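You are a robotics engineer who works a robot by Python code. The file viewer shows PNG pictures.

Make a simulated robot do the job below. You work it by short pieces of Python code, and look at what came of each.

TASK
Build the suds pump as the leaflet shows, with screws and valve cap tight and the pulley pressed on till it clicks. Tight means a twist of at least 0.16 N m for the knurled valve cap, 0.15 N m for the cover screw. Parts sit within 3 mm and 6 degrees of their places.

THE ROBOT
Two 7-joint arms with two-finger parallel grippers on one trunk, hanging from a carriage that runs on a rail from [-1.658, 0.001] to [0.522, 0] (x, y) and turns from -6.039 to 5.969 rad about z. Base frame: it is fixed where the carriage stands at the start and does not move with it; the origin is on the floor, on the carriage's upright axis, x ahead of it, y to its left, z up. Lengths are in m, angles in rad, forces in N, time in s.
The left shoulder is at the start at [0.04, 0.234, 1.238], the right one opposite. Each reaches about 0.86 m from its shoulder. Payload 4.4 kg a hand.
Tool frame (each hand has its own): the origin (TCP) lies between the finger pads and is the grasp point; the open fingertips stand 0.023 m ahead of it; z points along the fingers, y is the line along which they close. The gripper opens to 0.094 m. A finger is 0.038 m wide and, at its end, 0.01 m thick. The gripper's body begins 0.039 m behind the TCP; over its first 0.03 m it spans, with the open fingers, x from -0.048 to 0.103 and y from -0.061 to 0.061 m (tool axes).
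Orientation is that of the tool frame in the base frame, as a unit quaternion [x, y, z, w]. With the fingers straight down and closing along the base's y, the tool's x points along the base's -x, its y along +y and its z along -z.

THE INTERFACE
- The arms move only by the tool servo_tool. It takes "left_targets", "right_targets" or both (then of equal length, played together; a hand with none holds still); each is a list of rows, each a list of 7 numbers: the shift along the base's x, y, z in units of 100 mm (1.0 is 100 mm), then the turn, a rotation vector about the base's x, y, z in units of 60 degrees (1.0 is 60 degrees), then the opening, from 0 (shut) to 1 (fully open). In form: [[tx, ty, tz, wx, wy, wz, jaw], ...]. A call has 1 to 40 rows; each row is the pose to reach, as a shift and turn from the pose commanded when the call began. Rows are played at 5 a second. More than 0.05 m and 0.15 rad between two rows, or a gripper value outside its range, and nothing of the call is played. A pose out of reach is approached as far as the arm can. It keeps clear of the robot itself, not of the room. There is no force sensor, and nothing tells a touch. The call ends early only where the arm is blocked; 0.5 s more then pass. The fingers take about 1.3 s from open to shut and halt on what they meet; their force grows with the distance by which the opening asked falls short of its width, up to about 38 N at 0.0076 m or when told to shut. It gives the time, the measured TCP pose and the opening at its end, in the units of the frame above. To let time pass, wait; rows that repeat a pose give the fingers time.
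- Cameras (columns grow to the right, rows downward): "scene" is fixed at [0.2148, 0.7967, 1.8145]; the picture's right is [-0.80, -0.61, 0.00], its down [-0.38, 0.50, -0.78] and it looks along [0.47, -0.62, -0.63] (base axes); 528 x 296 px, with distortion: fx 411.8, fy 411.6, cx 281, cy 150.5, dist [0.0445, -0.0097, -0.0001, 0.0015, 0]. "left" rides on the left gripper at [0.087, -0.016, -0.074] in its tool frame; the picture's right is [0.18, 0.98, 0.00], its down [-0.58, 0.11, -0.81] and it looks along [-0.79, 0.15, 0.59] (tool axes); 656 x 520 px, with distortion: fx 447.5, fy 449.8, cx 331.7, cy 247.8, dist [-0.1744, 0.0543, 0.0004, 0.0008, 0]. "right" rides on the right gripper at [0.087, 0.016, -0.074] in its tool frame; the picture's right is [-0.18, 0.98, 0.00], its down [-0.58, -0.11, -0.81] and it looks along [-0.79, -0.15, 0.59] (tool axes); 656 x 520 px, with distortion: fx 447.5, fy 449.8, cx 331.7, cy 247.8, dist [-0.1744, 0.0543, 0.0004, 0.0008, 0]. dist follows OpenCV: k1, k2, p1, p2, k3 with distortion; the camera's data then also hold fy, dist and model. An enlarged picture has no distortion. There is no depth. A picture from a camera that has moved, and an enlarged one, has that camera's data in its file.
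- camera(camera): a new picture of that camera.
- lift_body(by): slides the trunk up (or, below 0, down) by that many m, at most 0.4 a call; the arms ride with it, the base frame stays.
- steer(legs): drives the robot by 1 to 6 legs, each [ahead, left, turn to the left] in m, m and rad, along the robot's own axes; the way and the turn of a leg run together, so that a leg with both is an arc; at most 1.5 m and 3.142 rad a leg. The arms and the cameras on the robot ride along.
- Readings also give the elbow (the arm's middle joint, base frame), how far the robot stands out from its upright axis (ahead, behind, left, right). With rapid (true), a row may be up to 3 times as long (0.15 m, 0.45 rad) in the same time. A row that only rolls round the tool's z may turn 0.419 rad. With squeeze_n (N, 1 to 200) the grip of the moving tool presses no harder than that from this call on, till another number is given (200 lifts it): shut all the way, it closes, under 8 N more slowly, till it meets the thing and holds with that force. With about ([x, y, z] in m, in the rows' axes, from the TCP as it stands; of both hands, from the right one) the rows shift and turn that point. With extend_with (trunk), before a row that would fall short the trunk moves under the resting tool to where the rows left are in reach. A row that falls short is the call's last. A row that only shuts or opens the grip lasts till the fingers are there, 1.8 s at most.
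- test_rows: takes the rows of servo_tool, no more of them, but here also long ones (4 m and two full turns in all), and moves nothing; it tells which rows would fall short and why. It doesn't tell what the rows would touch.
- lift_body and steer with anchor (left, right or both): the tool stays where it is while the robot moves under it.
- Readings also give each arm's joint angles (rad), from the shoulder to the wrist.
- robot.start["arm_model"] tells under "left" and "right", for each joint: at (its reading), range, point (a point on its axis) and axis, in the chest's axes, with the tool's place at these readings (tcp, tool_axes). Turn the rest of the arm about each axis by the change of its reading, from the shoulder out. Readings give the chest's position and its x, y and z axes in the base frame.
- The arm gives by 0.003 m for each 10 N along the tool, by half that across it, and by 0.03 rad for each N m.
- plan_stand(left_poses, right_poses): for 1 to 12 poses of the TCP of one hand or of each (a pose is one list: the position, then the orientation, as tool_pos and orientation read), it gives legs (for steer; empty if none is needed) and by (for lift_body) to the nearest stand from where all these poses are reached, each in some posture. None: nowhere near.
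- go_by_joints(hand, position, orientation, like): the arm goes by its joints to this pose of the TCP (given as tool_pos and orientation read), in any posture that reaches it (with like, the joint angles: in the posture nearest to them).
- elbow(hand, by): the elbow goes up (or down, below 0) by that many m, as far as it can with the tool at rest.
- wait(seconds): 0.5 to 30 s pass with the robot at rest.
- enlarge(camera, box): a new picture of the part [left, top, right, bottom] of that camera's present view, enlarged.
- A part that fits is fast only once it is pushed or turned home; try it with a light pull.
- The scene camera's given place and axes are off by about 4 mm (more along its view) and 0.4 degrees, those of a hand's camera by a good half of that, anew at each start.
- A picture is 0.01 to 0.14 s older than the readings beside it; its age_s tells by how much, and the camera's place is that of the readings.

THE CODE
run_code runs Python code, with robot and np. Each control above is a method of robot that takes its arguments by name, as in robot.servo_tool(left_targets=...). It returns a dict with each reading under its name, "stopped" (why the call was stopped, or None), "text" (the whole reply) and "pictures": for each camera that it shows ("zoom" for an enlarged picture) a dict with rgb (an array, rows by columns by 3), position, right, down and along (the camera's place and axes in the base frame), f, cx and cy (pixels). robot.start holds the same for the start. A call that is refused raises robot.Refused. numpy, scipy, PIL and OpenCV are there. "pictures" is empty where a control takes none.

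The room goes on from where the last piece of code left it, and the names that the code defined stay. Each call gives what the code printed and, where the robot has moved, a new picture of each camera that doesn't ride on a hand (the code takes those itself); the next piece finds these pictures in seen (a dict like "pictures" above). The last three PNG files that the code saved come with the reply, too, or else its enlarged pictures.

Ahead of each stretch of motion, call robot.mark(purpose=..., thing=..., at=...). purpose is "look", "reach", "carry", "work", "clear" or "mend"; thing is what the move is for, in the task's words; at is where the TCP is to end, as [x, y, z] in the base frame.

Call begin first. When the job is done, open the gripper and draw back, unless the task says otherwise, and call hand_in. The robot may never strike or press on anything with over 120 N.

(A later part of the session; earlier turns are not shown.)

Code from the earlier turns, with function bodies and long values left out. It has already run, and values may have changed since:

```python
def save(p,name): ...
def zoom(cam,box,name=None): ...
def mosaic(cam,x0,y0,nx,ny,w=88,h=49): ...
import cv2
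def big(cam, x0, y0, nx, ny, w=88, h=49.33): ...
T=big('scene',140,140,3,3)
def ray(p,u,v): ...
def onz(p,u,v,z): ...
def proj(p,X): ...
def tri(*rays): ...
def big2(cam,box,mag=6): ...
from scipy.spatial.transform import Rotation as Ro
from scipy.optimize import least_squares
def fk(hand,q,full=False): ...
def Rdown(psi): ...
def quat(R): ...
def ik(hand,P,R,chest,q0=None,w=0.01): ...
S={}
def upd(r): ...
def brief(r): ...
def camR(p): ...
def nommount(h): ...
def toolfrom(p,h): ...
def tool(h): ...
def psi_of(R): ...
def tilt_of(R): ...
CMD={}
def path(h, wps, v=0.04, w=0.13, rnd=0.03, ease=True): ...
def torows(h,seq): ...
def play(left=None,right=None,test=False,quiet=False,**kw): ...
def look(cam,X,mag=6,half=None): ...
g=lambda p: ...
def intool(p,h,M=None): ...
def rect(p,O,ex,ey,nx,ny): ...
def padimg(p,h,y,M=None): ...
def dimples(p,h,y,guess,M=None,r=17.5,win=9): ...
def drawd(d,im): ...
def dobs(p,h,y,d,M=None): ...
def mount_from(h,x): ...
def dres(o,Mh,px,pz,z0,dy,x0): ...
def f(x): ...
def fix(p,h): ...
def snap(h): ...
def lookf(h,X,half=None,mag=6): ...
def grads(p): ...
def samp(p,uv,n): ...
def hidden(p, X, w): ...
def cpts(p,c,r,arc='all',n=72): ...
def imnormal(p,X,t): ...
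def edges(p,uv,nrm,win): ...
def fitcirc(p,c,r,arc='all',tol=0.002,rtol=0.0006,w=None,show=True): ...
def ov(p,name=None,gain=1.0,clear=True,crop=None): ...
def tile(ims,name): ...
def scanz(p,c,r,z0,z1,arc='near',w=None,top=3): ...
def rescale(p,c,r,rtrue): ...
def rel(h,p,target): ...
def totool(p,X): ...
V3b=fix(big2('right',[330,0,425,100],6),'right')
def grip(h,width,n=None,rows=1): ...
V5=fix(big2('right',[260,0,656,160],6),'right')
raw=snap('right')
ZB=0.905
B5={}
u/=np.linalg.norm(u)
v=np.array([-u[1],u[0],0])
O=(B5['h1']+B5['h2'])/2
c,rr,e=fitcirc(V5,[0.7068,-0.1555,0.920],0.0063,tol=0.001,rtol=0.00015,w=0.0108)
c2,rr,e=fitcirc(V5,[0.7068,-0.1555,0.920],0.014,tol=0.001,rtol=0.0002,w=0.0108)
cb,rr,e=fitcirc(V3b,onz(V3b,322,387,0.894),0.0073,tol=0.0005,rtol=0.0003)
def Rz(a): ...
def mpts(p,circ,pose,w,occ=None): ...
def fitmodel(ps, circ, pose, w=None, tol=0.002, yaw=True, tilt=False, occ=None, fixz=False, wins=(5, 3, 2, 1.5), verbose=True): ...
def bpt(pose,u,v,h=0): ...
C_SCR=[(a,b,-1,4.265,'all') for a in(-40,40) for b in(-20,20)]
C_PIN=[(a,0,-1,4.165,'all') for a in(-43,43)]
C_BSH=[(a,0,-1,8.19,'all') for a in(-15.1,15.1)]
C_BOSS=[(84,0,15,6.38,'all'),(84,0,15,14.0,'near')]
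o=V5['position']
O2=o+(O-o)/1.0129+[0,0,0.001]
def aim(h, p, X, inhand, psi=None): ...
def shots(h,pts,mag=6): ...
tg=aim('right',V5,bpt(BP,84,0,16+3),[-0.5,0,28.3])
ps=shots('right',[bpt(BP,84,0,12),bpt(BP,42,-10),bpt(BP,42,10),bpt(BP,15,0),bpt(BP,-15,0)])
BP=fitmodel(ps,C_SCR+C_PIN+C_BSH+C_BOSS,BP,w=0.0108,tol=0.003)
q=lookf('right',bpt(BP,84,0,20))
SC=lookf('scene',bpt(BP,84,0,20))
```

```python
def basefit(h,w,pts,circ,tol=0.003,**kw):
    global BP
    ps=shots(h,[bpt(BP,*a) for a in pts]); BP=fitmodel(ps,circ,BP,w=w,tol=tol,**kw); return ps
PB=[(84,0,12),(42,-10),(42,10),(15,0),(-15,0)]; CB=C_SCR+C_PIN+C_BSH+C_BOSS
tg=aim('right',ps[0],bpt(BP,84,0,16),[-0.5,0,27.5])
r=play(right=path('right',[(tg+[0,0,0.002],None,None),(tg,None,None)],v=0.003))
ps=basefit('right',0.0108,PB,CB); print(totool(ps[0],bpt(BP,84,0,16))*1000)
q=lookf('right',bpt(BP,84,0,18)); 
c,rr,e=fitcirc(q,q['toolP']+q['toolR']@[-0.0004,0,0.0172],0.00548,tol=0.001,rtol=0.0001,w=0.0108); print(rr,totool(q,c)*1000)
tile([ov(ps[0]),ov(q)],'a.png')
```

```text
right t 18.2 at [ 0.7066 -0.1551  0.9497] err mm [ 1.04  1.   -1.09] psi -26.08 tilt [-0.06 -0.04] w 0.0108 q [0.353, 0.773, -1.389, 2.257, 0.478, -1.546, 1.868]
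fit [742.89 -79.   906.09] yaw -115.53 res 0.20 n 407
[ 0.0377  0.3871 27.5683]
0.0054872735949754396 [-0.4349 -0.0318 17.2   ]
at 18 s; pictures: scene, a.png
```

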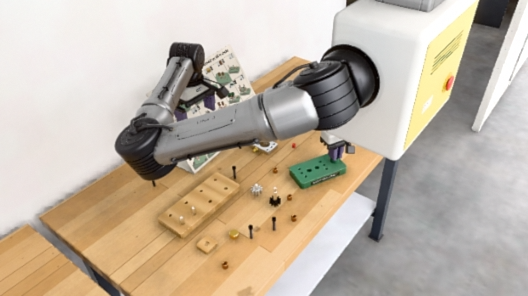

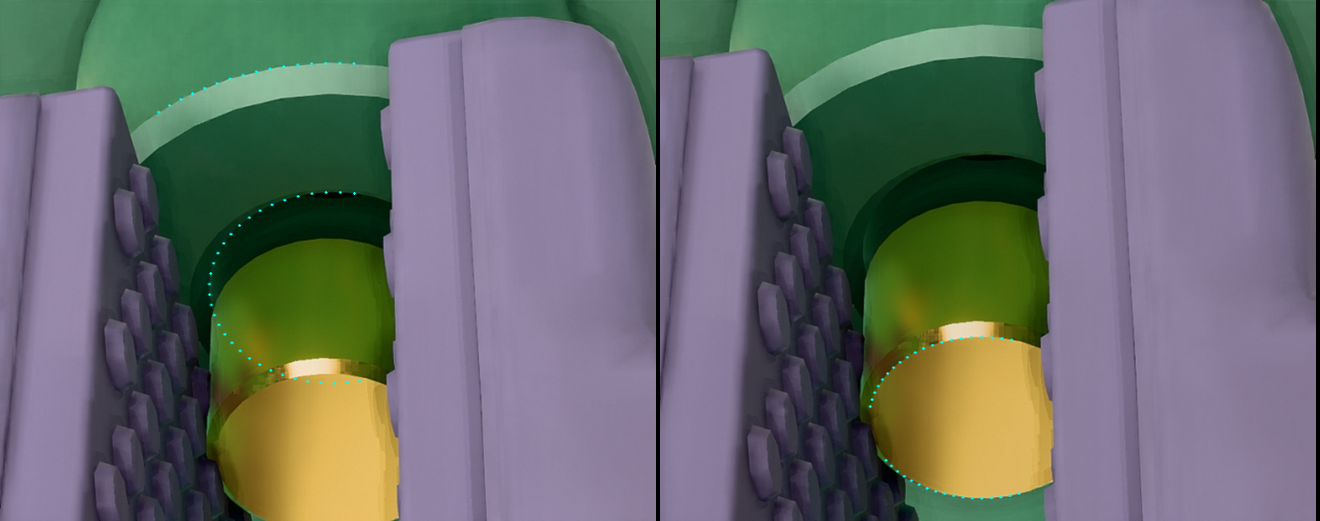

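```python
def aim2(h,p,X,inhand,g=0.6):
    d=aim(h,p,X,inhand)-CMD[h][0]; d[:2]*=g; return CMD[h][0]+d
tg=aim2('right',ps[0],bpt(BP,84,0,16),[-0.45,0,23.7])
r=play(right=path('right',[(tg,None,None)],v=0.003))
ps=basefit('right',0.0108,PB,CB); print(totool(ps[0],bpt(BP,84,0,16))*1000)
q=lookf('right',bpt(BP,84,0,16)); 
c,rr,e=fitcirc(q,q['toolP']+q['toolR']@[-0.0004,0,0.0172],0.00548,tol=0.001,rtol=0.0001,w=0.0108); print(rr,totool(q,c)*1000)
tile([ov(ps[0]),ov(q)],'a.png')
```

```text
right t 19.2 at [ 0.7065 -0.156   0.9476] err mm [ 1.16 -0.16  0.68] psi -26.06 tilt [-0.03  0.  ] w 0.0108 q [0.347, 0.773, -1.391, 2.248, 0.473, -1.536, 1.864]
fit [743.46 -80.   907.68] yaw -115.51 res 0.21 n 412
[-0.6064  0.4763 23.885 ]
0.00549120634716391 [-0.4077  0.0023 17.2   ]
at 19 s; pictures: scene, a.png
```

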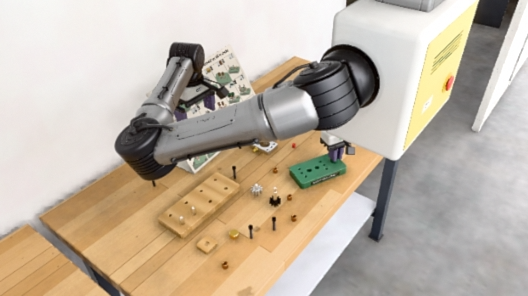

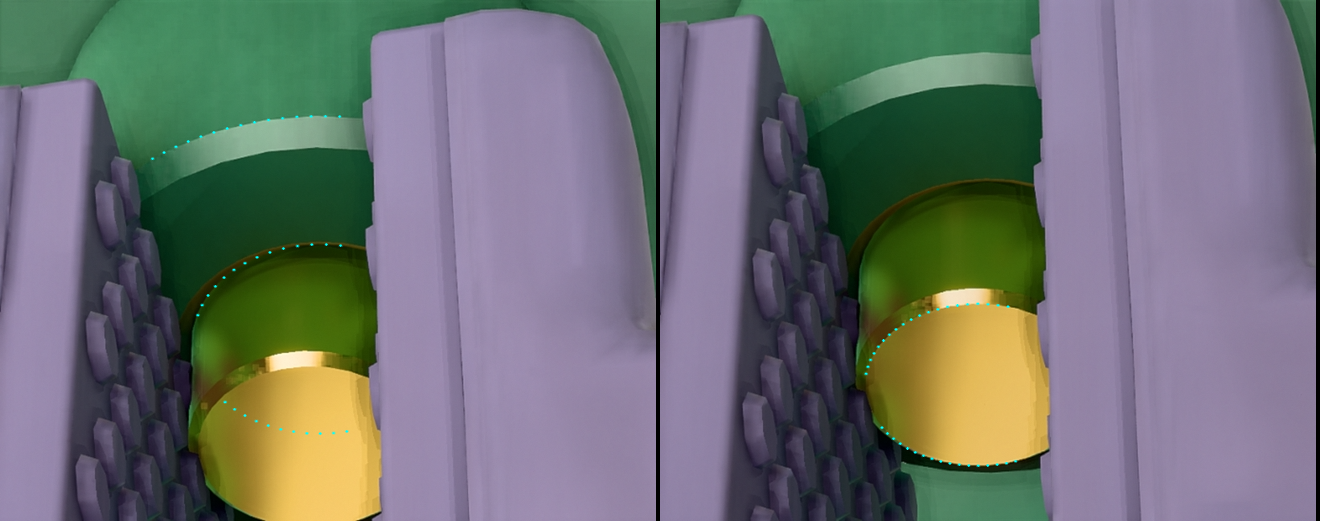

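```python
robot.mark(purpose='clear',thing='valve piston',at=[0.706,-0.155,0.99])
r=grip('right',0.028)
q=lookf('right',bpt(BP,84,0,14),mag=4); SC=lookf('scene',bpt(BP,84,0,20))
tile([q['rgb'],SC['rgb']],'a.png')
```

```text
right t 20.0 at [ 0.7065 -0.156   0.9475] err mm [ 1.14 -0.19  0.58] psi -26.07 tilt [-0.04 -0.02] w 0.028 q [0.347, 0.773, -1.391, 2.248, 0.473, -1.536, 1.864]
at 20 s; pictures: scene, a.png
```

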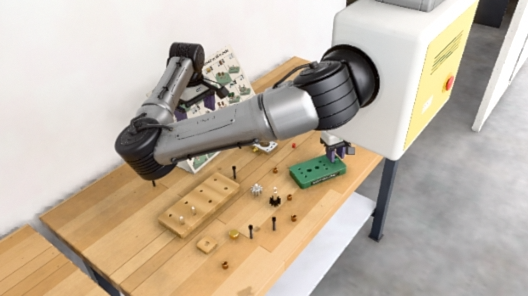

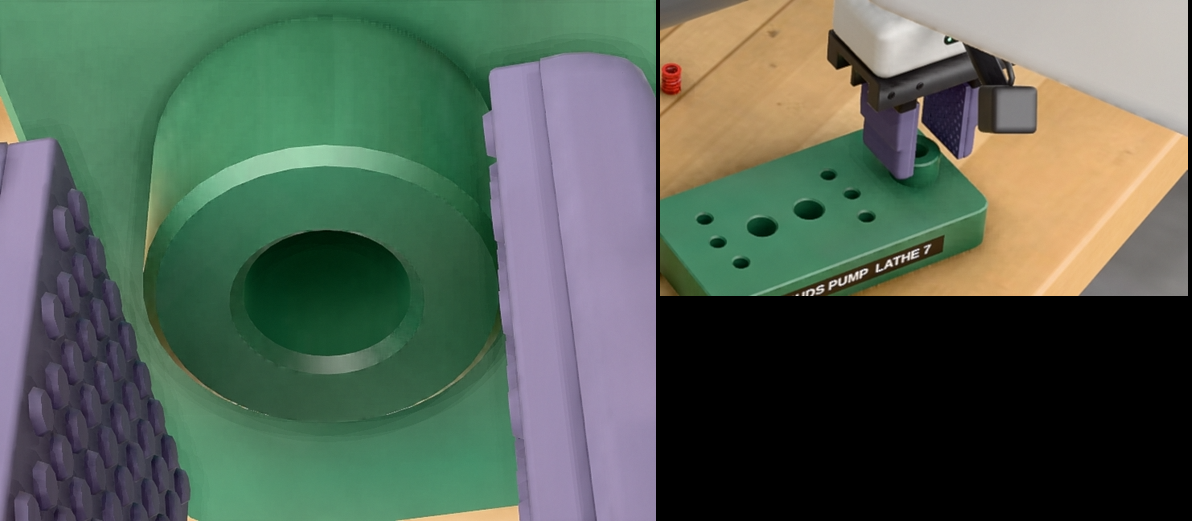

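```python
robot.mark(purpose='reach',thing='valve spring',at=[0.880,-0.163,0.908])
P0=CMD['right'][0]
r=play(right=path('right',[(P0+[0.005,0,0.03],None,None),((0.87,-0.163,0.965),None,None),((0.8797,-0.163,0.935),None,None)]))
q=lookf('right',[0.8797,-0.163,0.888])
C_SPR=[(0,0,15,5.97,'all'),(0,0,15,3.97,'all'),(0,0,0,5.97,(-60,60))]
SP=fitmodel(q,C_SPR,[0.8797,-0.163,0.8785,0],w=0.028,tol=0.003,yaw=False); print(totool(q,SP)*1000)
ov(q,'a.png')
```

```text
right t 21.8 at [ 0.8788 -0.1622  0.9334] err mm [-0.88  0.75 -1.59] psi -26.19 tilt [-0.18  0.07] w 0.028 q [0.585, 0.654, -1.258, 1.834, 0.761, -1.442, 1.564]
fit [ 879.06 -163.5   879.  ] yaw -0.00 res 0.18 n 122
Traceback (most recent call last):
  File "code31", line 7, in <module>
    SP=fitmodel(q,C_SPR,[0.8797,-0.163,0.8785,0],w=0.028,tol=0.003,yaw=False); print(totool(q,SP)*1000)
                                                                                     ~~~~~~^^^^^^
  File "code21", line 3, in totool
    def totool(p,X): return (np.array(X)-p['toolP'])@p['toolR']
                             ~~~~~~~~~~~^~~~~~~~~~~
ValueError: operands could not be broadcast together with shapes (4,) (3,)
at 22 s; pictures: scene, 257_zoom.png
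```

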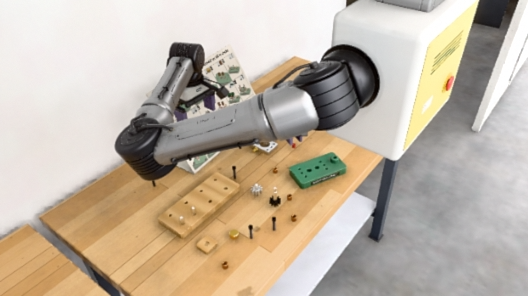

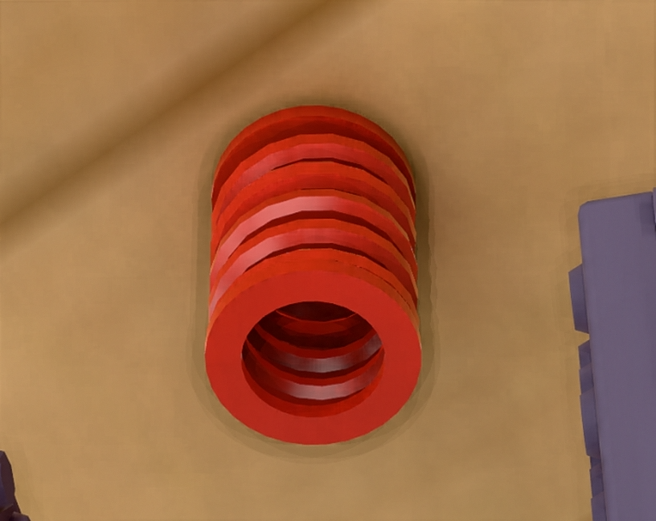

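```python
def totool(p,X): return (np.array(X)[:3]-p['toolP'])@p['toolR']
def fromtool(p,X): return p['toolP']+p['toolR']@np.array(X)/1000
q['_ov']=[]
tg=aim('right',q,SP[:3],[0,0,30])
r=play(right=path('right',[(tg,None,None)],v=0.02))
q=lookf('right',SP[:3]+[0,0,0.008]); SP=fitmodel(q,C_SPR,SP,w=0.028,tol=0.002,yaw=False); e=totool(q,SP)*1000; print(e); a=ov(q)
assert abs(e[0])<2.5 and abs(e[1])<2 and 27<e[2]<33
r=grip('right',0,10); w=r['right_gripper_width']
q=lookf('right',SP[:3]+[0,0,0.008]); SP=fitmodel(q,C_SPR,SP,w=w,tol=0.002,yaw=False); IH=totool(q,SP)*1000; print(IH)
tile([a,ov(q)],'a.png')
```

```text
right t 22.8 at [ 0.8809 -0.1641  0.9099] err mm [ 0.83  0.15 -0.67] psi -26.18 tilt [-0.15 -0.01] w 0.028 q [0.564, 0.639, -1.267, 1.772, 0.738, -1.391, 1.539]
fit [ 880.19 -162.88  878.6 ] yaw -0.00 res 0.17 n 122
[ 1.0884  0.8686 31.3184]
right t 24.6 at [ 0.8808 -0.1639  0.9098] err mm [ 0.74  0.38 -0.79] psi -26.17 tilt [-0.16  0.01] w 0.0114 q [0.562, 0.639, -1.267, 1.772, 0.738, -1.391, 1.539]
fit [ 879.76 -163.4   878.9 ] yaw 0.00 res 0.16 n 77
[ 1.0543  0.0435 30.9064]
at 25 s; pictures: scene, a.png
```

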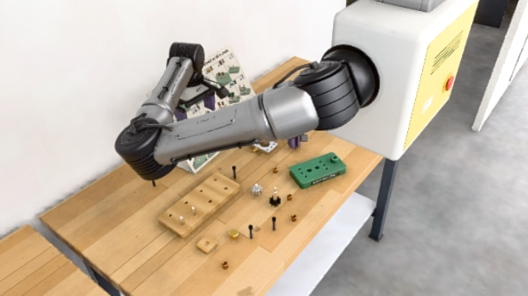

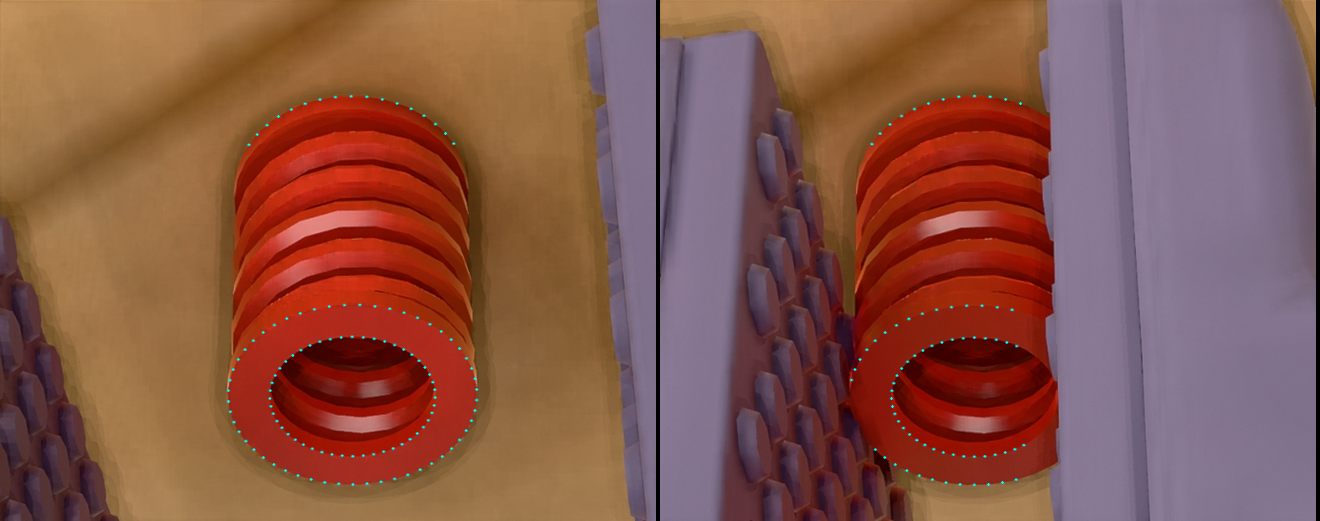

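```python
BW=np.array([0.7429,-0.07935,0.90685,np.radians(-115.55)])
def absaim(X,inhand,psi): return np.array(X)-Rdown(psi)@np.array(inhand)/1000
robot.mark(purpose='carry',thing='valve spring',at=[0.707,-0.155,0.947])
P0=CMD['right'][0]; tg=absaim(bpt(BW,84,0,16+5),IH,-26)
r=play(right=path('right',[(P0+[0,0,0.05],None,None),(tg+[0.008,0,0.025],None,None),(tg,None,None)]))
BP=BW.copy(); ps=basefit('right',0.0114,PB,CB); print(totool(ps[0],bpt(BP,84,0,16))*1000)
q=lookf('right',fromtool(ps[0],[0,0,25])); SP=fitmodel(q,C_SPR,[*fromtool(q,IH),0],w=0.0114,tol=0.001,yaw=False); print(totool(q,SP)*1000)
tile([ov(ps[0]),ov(q)],'a.png')
```

```text
right t 26.6 at [ 0.7072 -0.1552  0.9593] err mm [-0.38  0.4   0.5 ] psi -26.24 tilt [-0.22 -0.03] w 0.0114 q [0.361, 0.775, -1.382, 2.279, 0.492, -1.567, 1.873]
fit [742.76 -80.02 907.12] yaw -115.64 res 0.25 n 463
[ 0.3827 -0.7366 36.1375]
fit [ 706.11 -154.67  928.4 ] yaw -0.00 res 0.21 n 76
[ 1.1433  0.0845 30.8558]
at 27 s; pictures: scene, a.png
```

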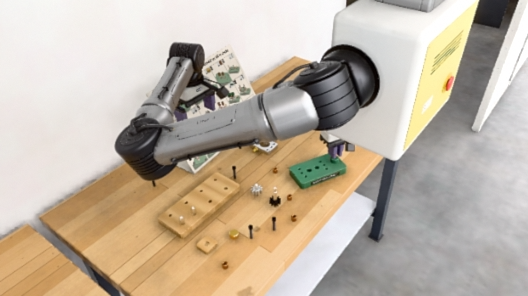

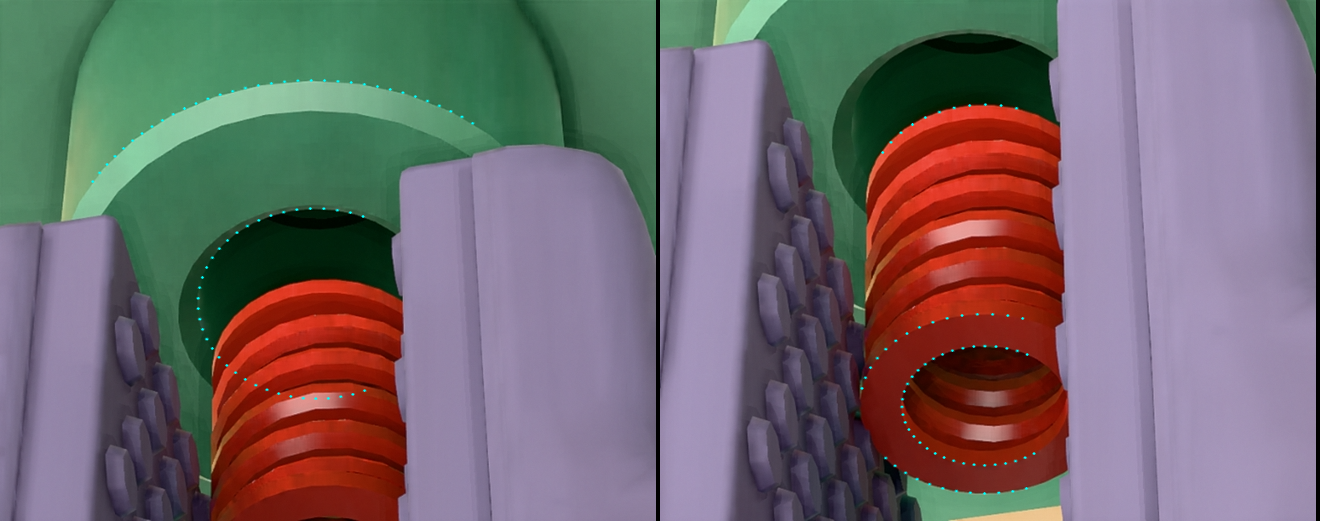

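```python
IH=np.array([1.1,0,30.9])
tg=aim2('right',ps[0],bpt(BP,84,0,16),IH,0.8)
r=play(right=path('right',[(tg+[0,0,0.002],None,None),(tg,None,None)],v=0.004))
ps=basefit('right',0.0114,PB,CB); e=totool(ps[0],bpt(BP,84,0,16))*1000; print(e)
assert np.hypot(e[0]-IH[0],e[1])<1.0
tg=aim2('right',ps[0],bpt(BP,84,0,16),[IH[0],0,24.0],0.6)
r=play(right=path('right',[(tg,None,None)],v=0.004))
ps=basefit('right',0.0114,PB,CB); e=totool(ps[0],bpt(BP,84,0,16))*1000; print(e)
q=lookf('right',fromtool(ps[0],[0,0,22])); SP=fitmodel(q,C_SPR[:2],[*fromtool(q,IH),0],w=0.0114,tol=0.001,yaw=False); print(totool(q,SP)*1000)
tile([ov(q)],'a.png')
```

```text
right t 27.6 at [ 0.7085 -0.1552  0.9542] err mm [0.69 1.25 0.72] psi -26.10 tilt [-0.08 -0.04] w 0.0114 q [0.358, 0.773, -1.384, 2.264, 0.487, -1.555, 1.866]
fit [743.11 -79.56 907.62] yaw -115.55 res 0.19 n 428
[ 1.3848 -0.8417 30.6125]
right t 28.4 at [ 0.708  -0.1567  0.9459] err mm [ 0.52  0.14 -0.96] psi -26.17 tilt [-0.15 -0.04] w 0.0114 q [0.351, 0.773, -1.386, 2.244, 0.478, -1.536, 1.859]
fit [742.78 -80.05 906.54] yaw -115.58 res 0.22 n 399
[ 1.6369  0.154  23.4086]
fit [ 709.26 -158.05  912.17] yaw -0.00 res 0.31 n 64
[-1.8382 -0.618  33.7716]
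at 28 s; pictures: scene, a.png
```

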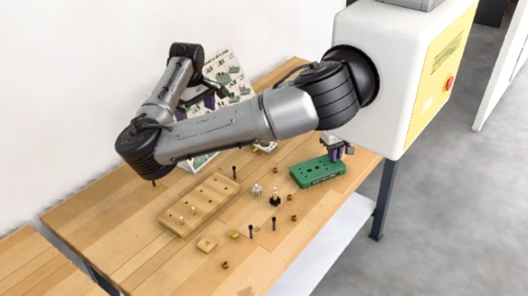

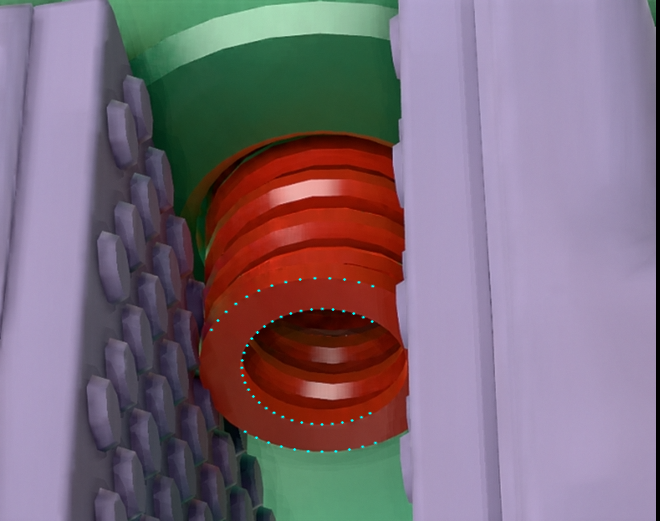

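```python
robot.mark(purpose='clear',thing='valve spring',at=[0.707,-0.16,0.99])
r=grip('right',0.026)
q=lookf('right',bpt(BP,84,0,14),mag=4); SC=lookf('scene',bpt(BP,84,0,20))
tile([q['rgb'],SC['rgb']],'a.png')
CH=np.array([0.4955,0,1.419])
q0=np.array(S['left_joint angles'])
for nm,P in(('cap',[0.774,0.272,0.91]),('boss',[0.707,-0.155,0.95])):
    for ps_ in(120,60,0,-60,-120,-180):
        qq,e,mg=ik('left',np.array(P),Rdown(ps_),CH,q0); print(nm,ps_,np.round(qq,2),round(e,4))
```

```text
right t 29.2 at [ 0.708  -0.1566  0.9459] err mm [ 0.52  0.15 -0.97] psi -26.17 tilt [-0.15 -0.03] w 0.0253 q [0.349, 0.773, -1.386, 2.244, 0.478, -1.534, 1.859]
cap 120 [-0.21  0.63 -0.43  2.04  0.45 -1.54  2.7 ] 0.0005
cap 60 [ 0.18  0.94 -1.03  2.04  0.62 -1.3   2.06] 0.0001
cap 0 [ 0.37  0.99 -1.28  2.04  0.65 -1.22  1.12] 0.0
cap -60 [ 0.38  0.99 -1.3   2.04  0.66 -1.21  0.08] 0.0
cap -120 [ 0.39  0.99 -1.3   2.04  0.66 -1.21 -0.96] 0.0
cap -180 [ 1.28  0.91 -2.57  1.85  2.36 -0.01  3.  ] 0.5841
boss 120 [-0.21 -0.36 -0.86  1.64 -0.4  -1.76  2.87] 0.0002
boss 60 [ 0.22 -0.13 -1.29  1.64  0.19 -1.82  2.38] 0.0001
boss 0 [ 0.68 -0.1  -1.74  1.64  0.69 -1.59  1.81] 0.0001
boss -60 [ 0.72 -0.11 -1.78  1.64  0.73 -1.56  0.8 ] 0.0001
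boss -120 [ 0.72 -0.11 -1.78  1.64  0.73 -1.56 -0.25] 0.0001
boss -180 [-0.5  -0.4  -0.62  1.85 -0.29 -1.36  3.  ] 0.684
at 29 s; pictures: scene, a.png
```

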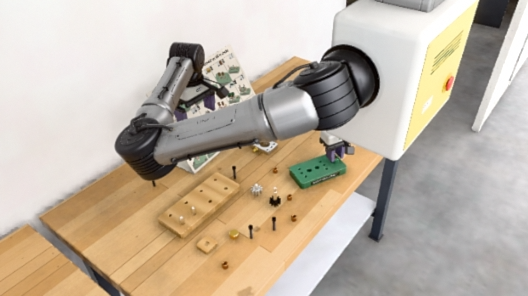

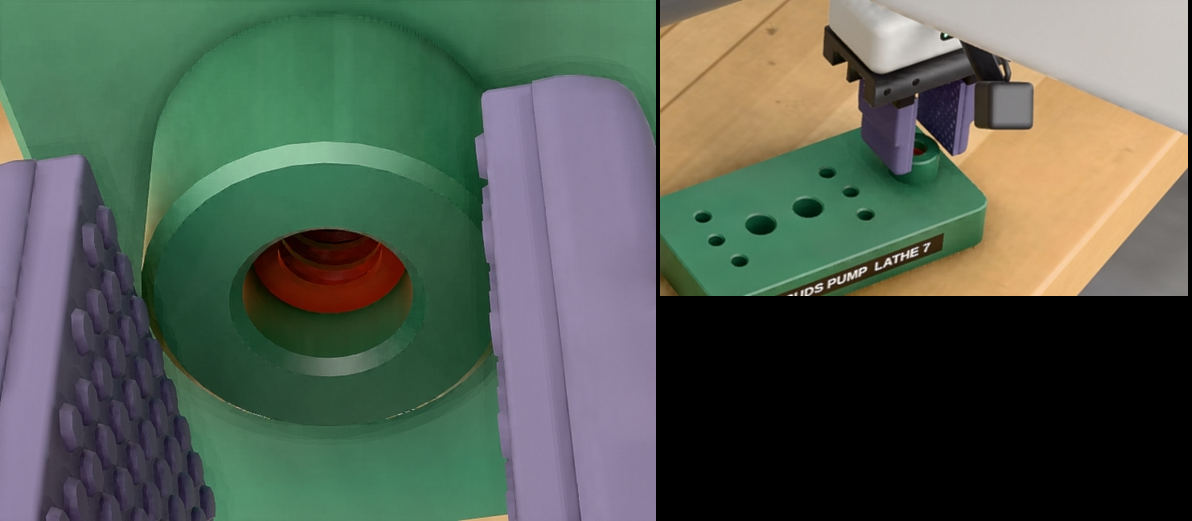

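```python
robot.mark(purpose='reach',thing='valve cap',at=[0.775,0.272,0.91])
P0=CMD['right'][0]
CMD['left'][0]=np.array([0.9962,0.1565,1.1658])
sr=path('right',[(P0+[0,0,0.04],None,None),((0.80,-0.40,1.04),-40,None)])
sl=path('left',[((0.80,0.26,1.02),10,0.06),((0.772,0.272,0.965),10,0.044)])
play(left=sl,right=sr,test=True)
r=play(left=sl,right=sr)
save(snap('left'),'l.png'); W1=lookf('left',[0.775,0.272,0.89],mag=4); save(W1,'a.png')
```

```text
every row is in reach
left t 31.7 at [0.7755 0.2719 0.9636] err mm [ 3.49 -0.12 -1.43] psi 10.15 tilt [ 0.13 -0.04] w 0.0438 q [0.522, 1.072, -1.377, 2.192, 0.723, -1.279, 1.382]
right t 31.7 at [ 0.7999 -0.4     1.0401] err mm [-0.14 -0.    0.14] psi -39.94 tilt [0.01 0.22] w 0.0253 q [0.449, 1.417, -1.098, 2.187, 1.051, -1.15, 1.539]
at 32 s; pictures: scene, l.png, a.png
```

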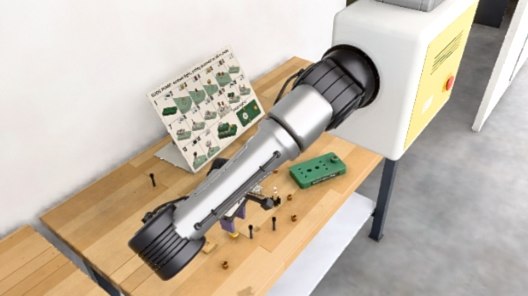

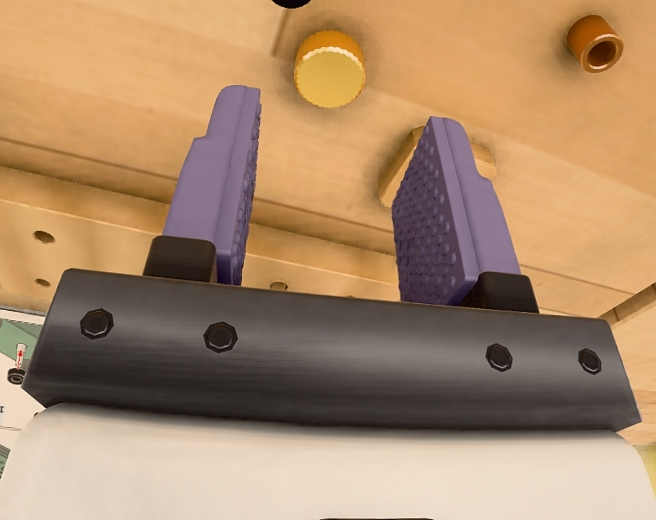

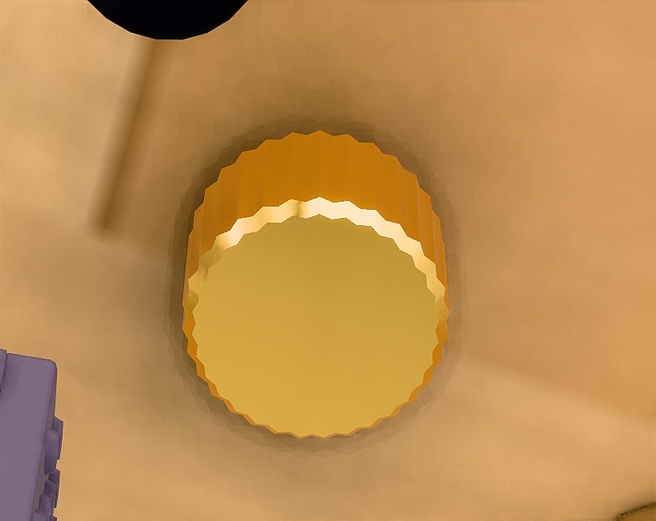

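```python
C_BU=[(0,0,15.9,7.38,'all'),(0,0,15.9,5.85,'all'),(0,0,15.3,5.22,'far'),(0,0,15.3,8.0,'near'),(0,0,0.6,8.0,(-65,65))]
raw=snap('left'); qb=lookf('left',onz(raw,598,45,0.887),mag=5)
c=onz(raw,602,53,0.8947); BC=fitmodel(qb,C_BU,[c[0],c[1],0.8788,0],tol=0.002,yaw=False)
def outline(p,c,r0,r1,arc='all',n=360,w=None):
    X,e,t=cpts(p,np.array(c),1,arc,n); rs=np.arange(r0,r1,0.00002); P=np.array(c)+rs[None,:,None]*e[:,None]
    uv=proj(p,P.reshape(-1,3)).reshape(len(e),len(rs),2); _,nn=imnormal(p,np.array(c)+r0*e,t)
    g=samp(p,uv,nn[:,None]); k=g.argmax(1); return P[np.arange(len(e)),k]
def lscirc(P):
    s=least_squares(lambda x:np.hypot(P[:,0]-x[0],P[:,1]-x[1])-x[2],[*P[:,:2].mean(0),0.01],loss='soft_l1',f_scale=0.0003); return s.x,np.std(s.fun)
c=onz(W1,320,326,0.8975); P=outline(W1,c,0.011,0.0135); x,sd=lscirc(P); print(x,sd); W1['_ov']=[proj(W1,P)]
for z in(0.883,0.885,0.887):
    P2=outline(W1,[x[0],x[1],z],0.0115,0.016,(-40,40)); print(z,np.hypot(P2[:,0]-x[0],P2[:,1]-x[1]).mean())
W1['_ov'].append(proj(W1,P2))
SCc=lookf('scene',[0.78,0.272,0.89])
tile([ov(W1),ov(qb,crop=40),cv2.resize(T['rgb'][520:620,510:620],None,fx=4,fy=4,interpolation=cv2.INTER_CUBIC)],'a.png')
RV=fix(big2('right',[0,0,656,330],2),'right'); save(RV,'b.png')
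```

```text
fit [732.08 360.48 877.5 ] yaw 0.00 res 0.20 n 208
[0.7782 0.2712 0.0124] 0.00031178638055656254
0.883 0.01204974999999998
0.885 0.012100499999999976
0.887 0.013014749999999941
at 32 s; pictures: a.png, b.png
```

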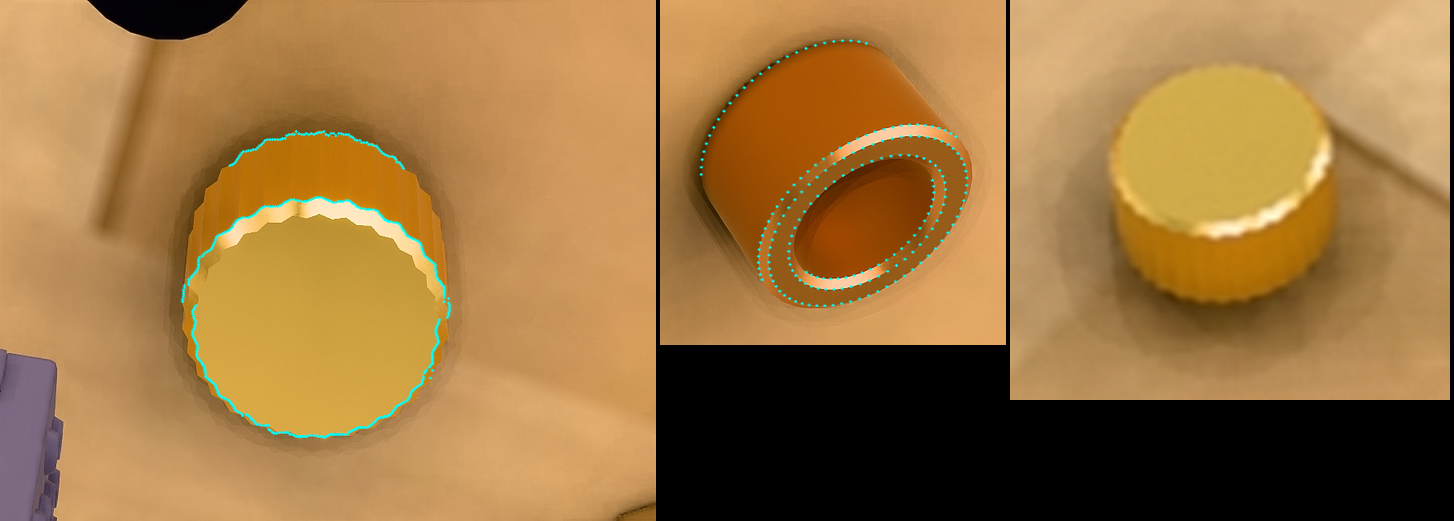

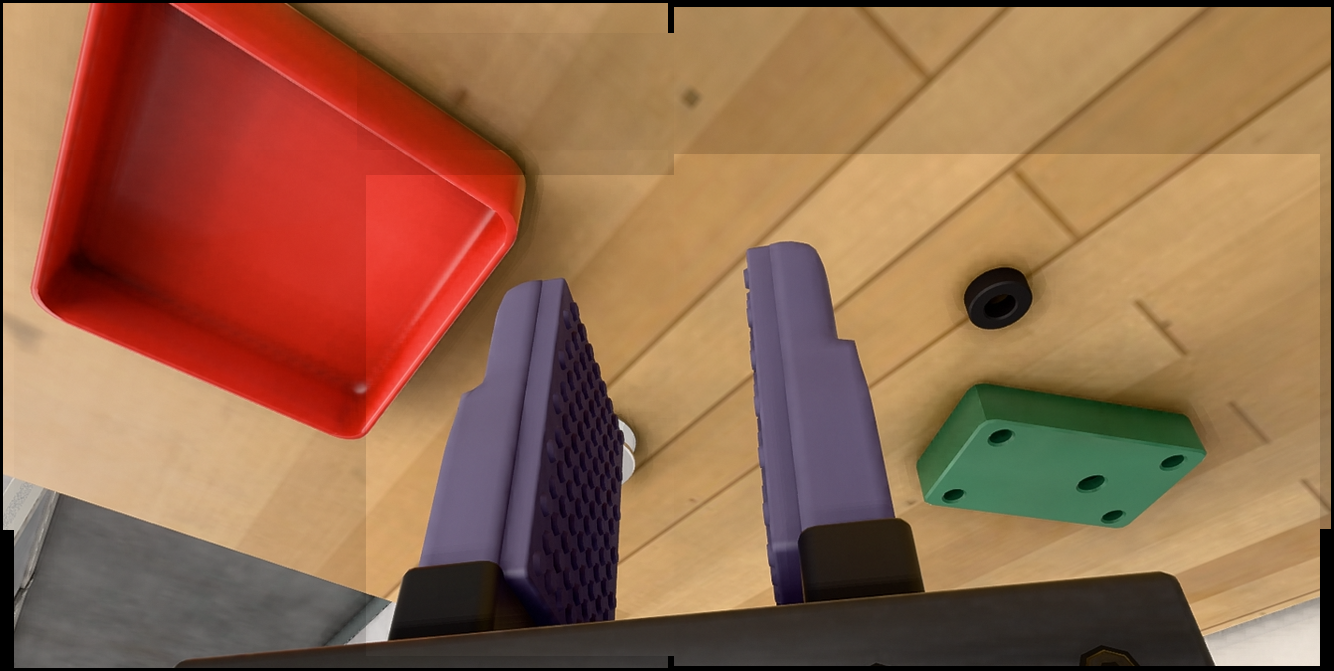

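```python
th=np.arctan2(P[:,1]-x[1],P[:,0]-x[0]); rr=np.hypot(P[:,0]-x[0],P[:,1]-x[1])
print(sorted([(round(abs((rr-rr.mean())@np.exp(1j*N*th))/len(th)*2000,3),N) for N in range(15,45)])[-3:])
tg=aim('left',W1,[0.7785,0.2712,0.8775],[0,0,23+8.5])
r=play(left=path('left',[(tg+[0,0,0.02],None,None),(tg,None,None)],v=0.025))
W2=lookf('left',[0.7785,0.2712,0.891],mag=4); raw=snap('left'); save(raw,'l.png'); save(W2,'a.png')
```

```text
[(np.float64(0.065), 33), (np.float64(0.075), 31), (np.float64(0.087), 30)]
left t 32.8 at [0.7787 0.2702 0.9093] err mm [ 3.74 -1.17 -1.14] psi 10.11 tilt [ 0.1  -0.08] w 0.0438 q [0.466, 0.998, -1.396, 2.033, 0.665, -1.185, 1.346]
at 33 s; pictures: scene, l.png, a.png
```

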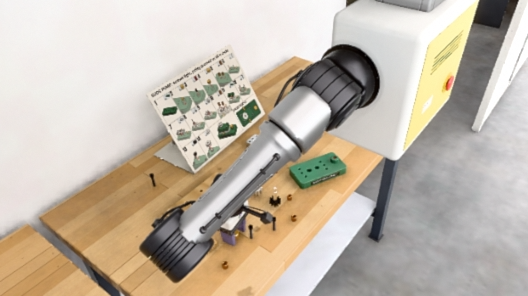

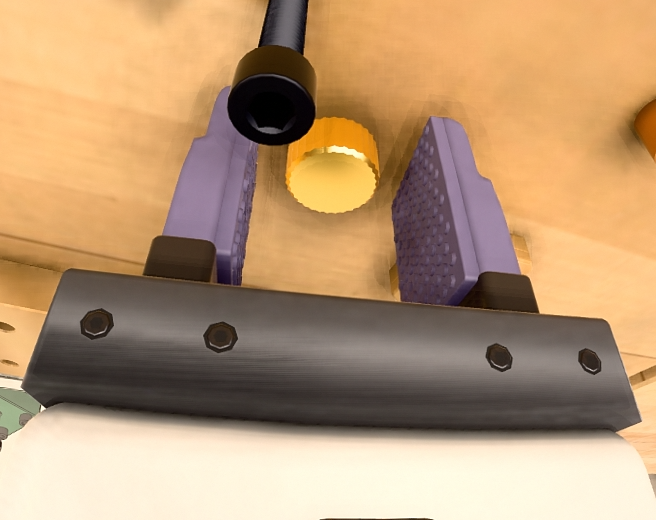

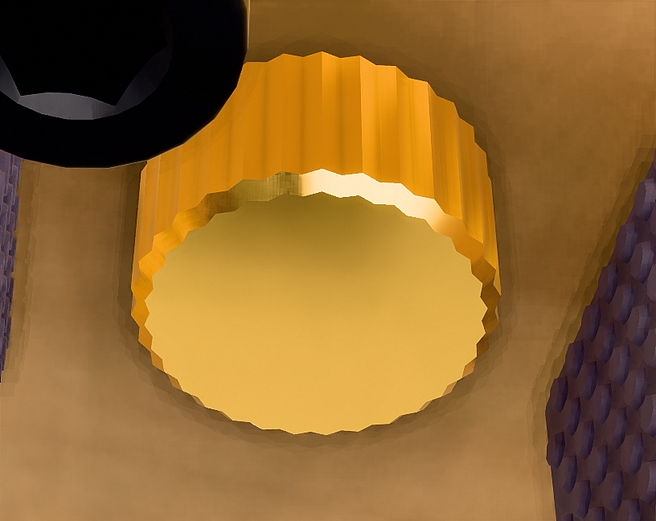

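```python
def poly_pts(V,h,k=3,closed=True):
    V=np.array(V,float); X=[];T=[]
    for a,b in zip(V,np.roll(V,-1,0)) if closed else zip(V[:-1],V[1:]):
        kk=k if k>0 else max(2,int(np.linalg.norm(b-a)/-k))
        for s in (np.arange(kk)+0.5)/kk*0.8+0.1: X.append([*(a+(b-a)*s),h]); T.append([*((b-a)/np.linalg.norm(b-a)),0])
    return np.array(X)/1000,np.array(T)
def knurl(ro,ri,h,N=30):
    th=np.arange(2*N)*np.pi/N; r=np.where(np.arange(2*N)%2==0,ro,ri); return poly_pts(np.stack([r*np.cos(th),r*np.sin(th)],1),h,2)
_mp=mpts
def mpts(p,circ,pose,w,occ=None):
    Xs,Ts,ids=[],[],[]; R=Rz(pose[3]); H,W=p['rgb'].shape[:2]
    for n,it in enumerate(circ):
        if len(it)==5:
            u,v,h,r,arc=it; c=pose[:3]+R@np.array([u,v,h])/1000; X,e,t=cpts(p,c,r/1000,arc,n=int(np.clip(r*9,48,120)))
        else:
            Xl,Tl,arc=it; X=pose[:3]+Xl@R.T; t=Tl@R.T
            if arc!='all':
                d=np.array(p['position'])-pose[:3]
                if arc=='facing': k=((np.array(p['position'])-X)[:,0]*t[:,1]-(np.array(p['position'])-X)[:,1]*t[:,0])>0.015
                else:
                    a=np.degrees(np.angle((X[:,0]-pose[0]+1j*(X[:,1]-pose[1]))/(d[0]+1j*d[1]))); k=((a-arc[0])%360)<(arc[1]-arc[0])
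                X,t=X[k],t[k]
        if len(X)<2: continue
        uv=proj(p,X); ok=(uv[:,0]>6)&(uv[:,0]<W-6)&(uv[:,1]>6)&(uv[:,1]<H-6)&~hidden(p,X,w)
        if occ is not None: ok&=~occ(p,X)
        ii=np.clip(uv.astype(int),0,[W-1,H-1]); ok&=p['rgb'][ii[:,1],ii[:,0]].sum(1)>0
        Xs.append((X[ok]-pose[:3])@R);Ts.append(t[ok]@R); ids+= [n]*int(ok.sum())
    return np.vstack(Xs),np.vstack(Ts),np.array(ids)
def score(p,circ,pose,w=None):
    X,T,_=mpts(p,circ,pose,w); R=Rz(pose[3]); uv,n=imnormal(p,pose[:3]+X@R.T,T@R.T); return np.sqrt(samp(p,uv,n)).mean()
# top face outline by colour
def topfit(p,uv,z):
    c=onz(p,*uv,z); im=p['rgb'].astype(float); P=outline(p,c,0.0105,0.0130,(70,290),n=720); x,sd=lscirc(P)
    th=np.arctan2(P[:,1]-x[1],P[:,0]-x[0]); rr=np.hypot(P[:,0]-x[0],P[:,1]-x[1]); A=(rr-rr.mean())@np.exp(1j*30*th)/len(th)*2
    return np.array([x[0],x[1],z,np.angle(A)/30]),x[2],abs(A)
def capmodel(s=1,hb=-13): return [(*knurl(12*s,11.4*s,0),'all'),(*knurl(13*s,12.4*s,-1),(-80,80))]+([(*knurl(13*s,12.4*s,hb),(-50,50))] if hb else [])
out=[]
for p,uv in((W1,(320,326)),(W2,(317,313))):
    c=onz(p,*uv,0.8975); best=max((score(p,capmodel(s,0),np.array([*(c+[dx,dy,0]),a])),s,a,dx,dy) for s in(0.99,1.0,1.01,1.02,1.03) for a in np.radians(np.arange(0,12,1.5)) for dx in(-.0004,-.0002,0,.0002) for dy in(-.0002,0,.0002)); print(best)
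    o=np.array(p['position']); c=o+(c+[best[3],best[4],0]-o)/best[1]
    ps_=fitmodel(p,capmodel(1,0),[*c,best[2]],tol=0); out.append(ps_)
    print([(hb,round(score(p,capmodel(1,hb)[2:],ps_),2)) for hb in np.arange(-15,-11,0.25)])
print(totool(W2,out[1])*1000)
tile([ov(W1),ov(W2)],'a.png')
```

```text
(np.float64(0.23258672501474487), 1.03, np.float64(0.1308996938995747), -0.0004, -0.0002)
fit [773.17 269.52 905.83] yaw 7.89 res 0.30 n 177
[(np.float64(-15.0), np.float64(0.09)), (np.float64(-14.75), np.float64(0.1)), (np.float64(-14.5), np.float64(0.1)), (np.float64(-14.25), np.float64(0.1)), (np.float64(-14.0), np.float64(0.1)), (np.float64(-13.75), np.float64(0.11)), (np.float64(-13.5), np.float64(0.12)), (np.float64(-13.25), np.float64(0.13)), (np.float64(-13.0), np.float64(0.14)), (np.float64(-12.75), np.float64(0.17)), (np.float64(-12.5), np.float64(0.19)), (np.float64(-12.25), np.float64(0.18)), (np.float64(-12.0), np.float64(0.16)), (np.float64(-11.75), np.float64(0.16)), (np.float64(-11.5), np.float64(0.16)), (np.float64(-11.25), np.float64(0.15))]
(np.float64(0.18190271638261188), 1.03, np.float64(0.1308996938995747), 0.0002, 0.0002)
fit [776.61 269.29 900.36] yaw 7.65 res 0.30 n 177
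[(np.float64(-15.0), np.float64(0.09)), (np.float64(-14.75), np.float64(0.09)), (np.float64(-14.5), np.float64(0.09)), (np.float64(-14.25), np.float64(0.1)), (np.float64(-14.0), np.float64(0.14)), (np.float64(-13.75), np.float64(0.14)), (np.float64(-13.5), np.float64(0.13)), (np.float64(-13.25), np.float64(0.13)), (np.float64(-13.0), np.float64(0.12)), (np.float64(-12.75), np.float64(0.12)), (np.float64(-12.5), np.float64(0.15)), (np.float64(-12.25), np.float64(0.22)), (np.float64(-12.0), np.float64(0.31)), (np.float64(-11.75), np.float64(0.33)), (np.float64(-11.5), np.float64(0.26)), (np.float64(-11.25), np.float64(0.21))]
[ 2.2029 -0.4828  8.9352]
at 33 s; pictures: a.png
```

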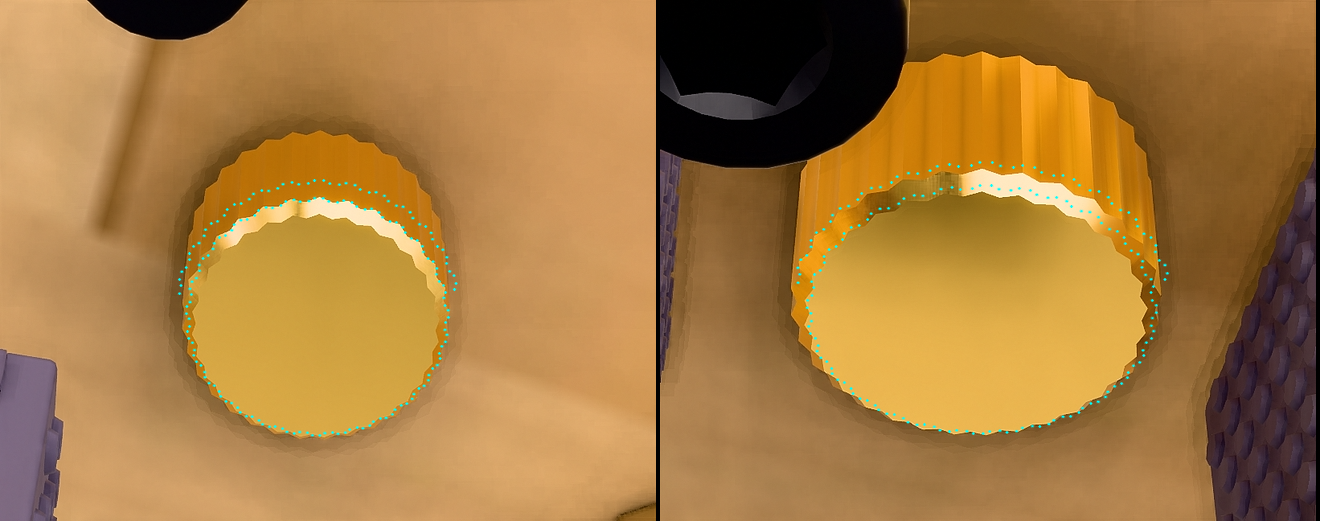

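```python
def region(p,uv,thr=0.012):
    gx,gy=grads(p); g=np.sqrt((gx**2+gy**2).sum(2)); m=(g<thr).astype(np.uint8)
    m=cv2.morphologyEx(m,cv2.MORPH_OPEN,np.ones((5,5),np.uint8)); n,lab=cv2.connectedComponents(m,connectivity=4)
    k=(lab==lab[int(uv[1]),int(uv[0])]).astype(np.uint8); cs,_=cv2.findContours(k,cv2.RETR_EXTERNAL,cv2.CHAIN_APPROX_NONE); return max(cs,key=len)[:,0].astype(float)
def capfit(p,uv,z,thr=0.012):
    C=region(p,uv,thr); n=C-C.mean(0); n/=np.linalg.norm(n,axis=1,keepdims=True); E,g=edges(p,C+n*2,n,3.0); E=E[g>0]
    P=np.array([onz(p,u,v,z) for u,v in E]); x,sd=lscirc(P); th=np.arctan2(P[:,1]-x[1],P[:,0]-x[0]); rr=np.hypot(P[:,0]-x[0],P[:,1]-x[1])
    A=max([((rr-rr.mean())@np.exp(1j*N*th)/len(th)*2,N) for N in range(24,36)],key=lambda a:abs(a[0]))
    p['_ov']=[E[::3]]; print('cap',x*1000,sd*1000,A[1],abs(A[0])*1000,np.degrees(np.angle(A[0])/A[1])); return np.array([x[0],x[1],z]),x[2]
c1,r1=capfit(W1,(320,326),0.8975); c2,r2=capfit(W2,(317,313),0.8975)
print(tri(*[(p['position'],(c-p['position'])/np.linalg.norm(c-p['position'])) for p,c in((W1,c1),(W2,c2))]))
print(totool(W2,c2)*1000)
tile([ov(W1),ov(W2)],'a.png')
```

```text
cap [779.0715 271.4891  11.7382] 0.1323696185742675 31 0.14952356550581367 1.501195681585802
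cap [781.3695 270.8974  10.602 ] 1.936393785008921 31 0.4268579599303328 -3.623040774566631
(array([0.7765, 0.2698, 0.9022]), [0.71, 0.71])
[-2.7645  0.2654 11.802 ]
at 33 s; pictures: a.png
```

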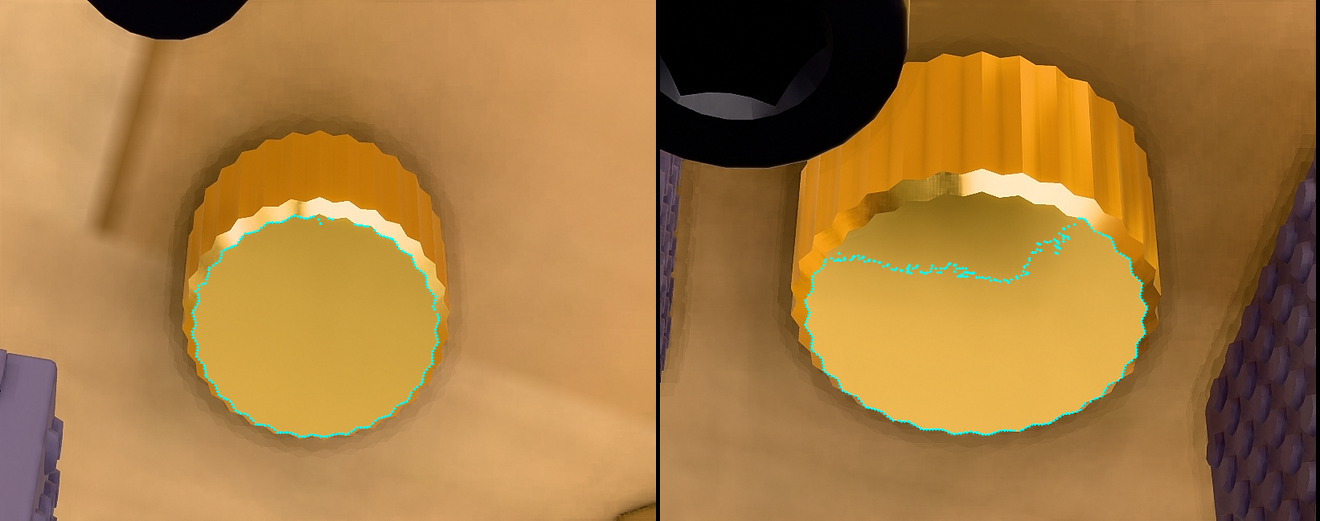

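```python
def capmodel(s=1,hb=-13): return [(*knurl(12*s,11.6*s,0,31),'all'),(*knurl(13*s,12.6*s,-1,31),(-80,80))]+([(*knurl(13*s,12.6*s,hb,31),(-50,50))] if hb else [])
cp1=fitmodel(W1,capmodel(1,0),[*rescale(W1,c1,r1,0.0118),np.radians(1.5)],tol=0,wins=(2,2,1.5))
c=onz(W2,317,313,0.8975); cp2=fitmodel(W2,capmodel(1,0),[*c,np.radians(1.5)],tol=0.0015,wins=(3,2,2,1.5))
print([(float(hb),round(float(score(W2,capmodel(1,hb)[2:],cp2)),2)) for hb in np.arange(-15,-11,0.25)])
print(totool(W2,cp2)*1000)
tile([ov(W1),ov(W2)],'a.png')
```

```text
fit [779.39 271.61 896.94] yaw 1.42 res 0.16 n 183
fit [779.34 269.88 897.98] yaw 1.44 res 0.20 n 183
[(-15.0, 0.15), (-14.75, 0.12), (-14.5, 0.13), (-14.25, 0.11), (-14.0, 0.13), (-13.75, 0.14), (-13.5, 0.2), (-13.25, 0.34), (-13.0, 0.5), (-12.75, 0.32), (-12.5, 0.18), (-12.25, 0.14), (-12.0, 0.14), (-11.75, 0.14), (-11.5, 0.15), (-11.25, 0.14)]
[-0.5924 -0.3836 11.3239]
at 33 s; pictures: a.png
```

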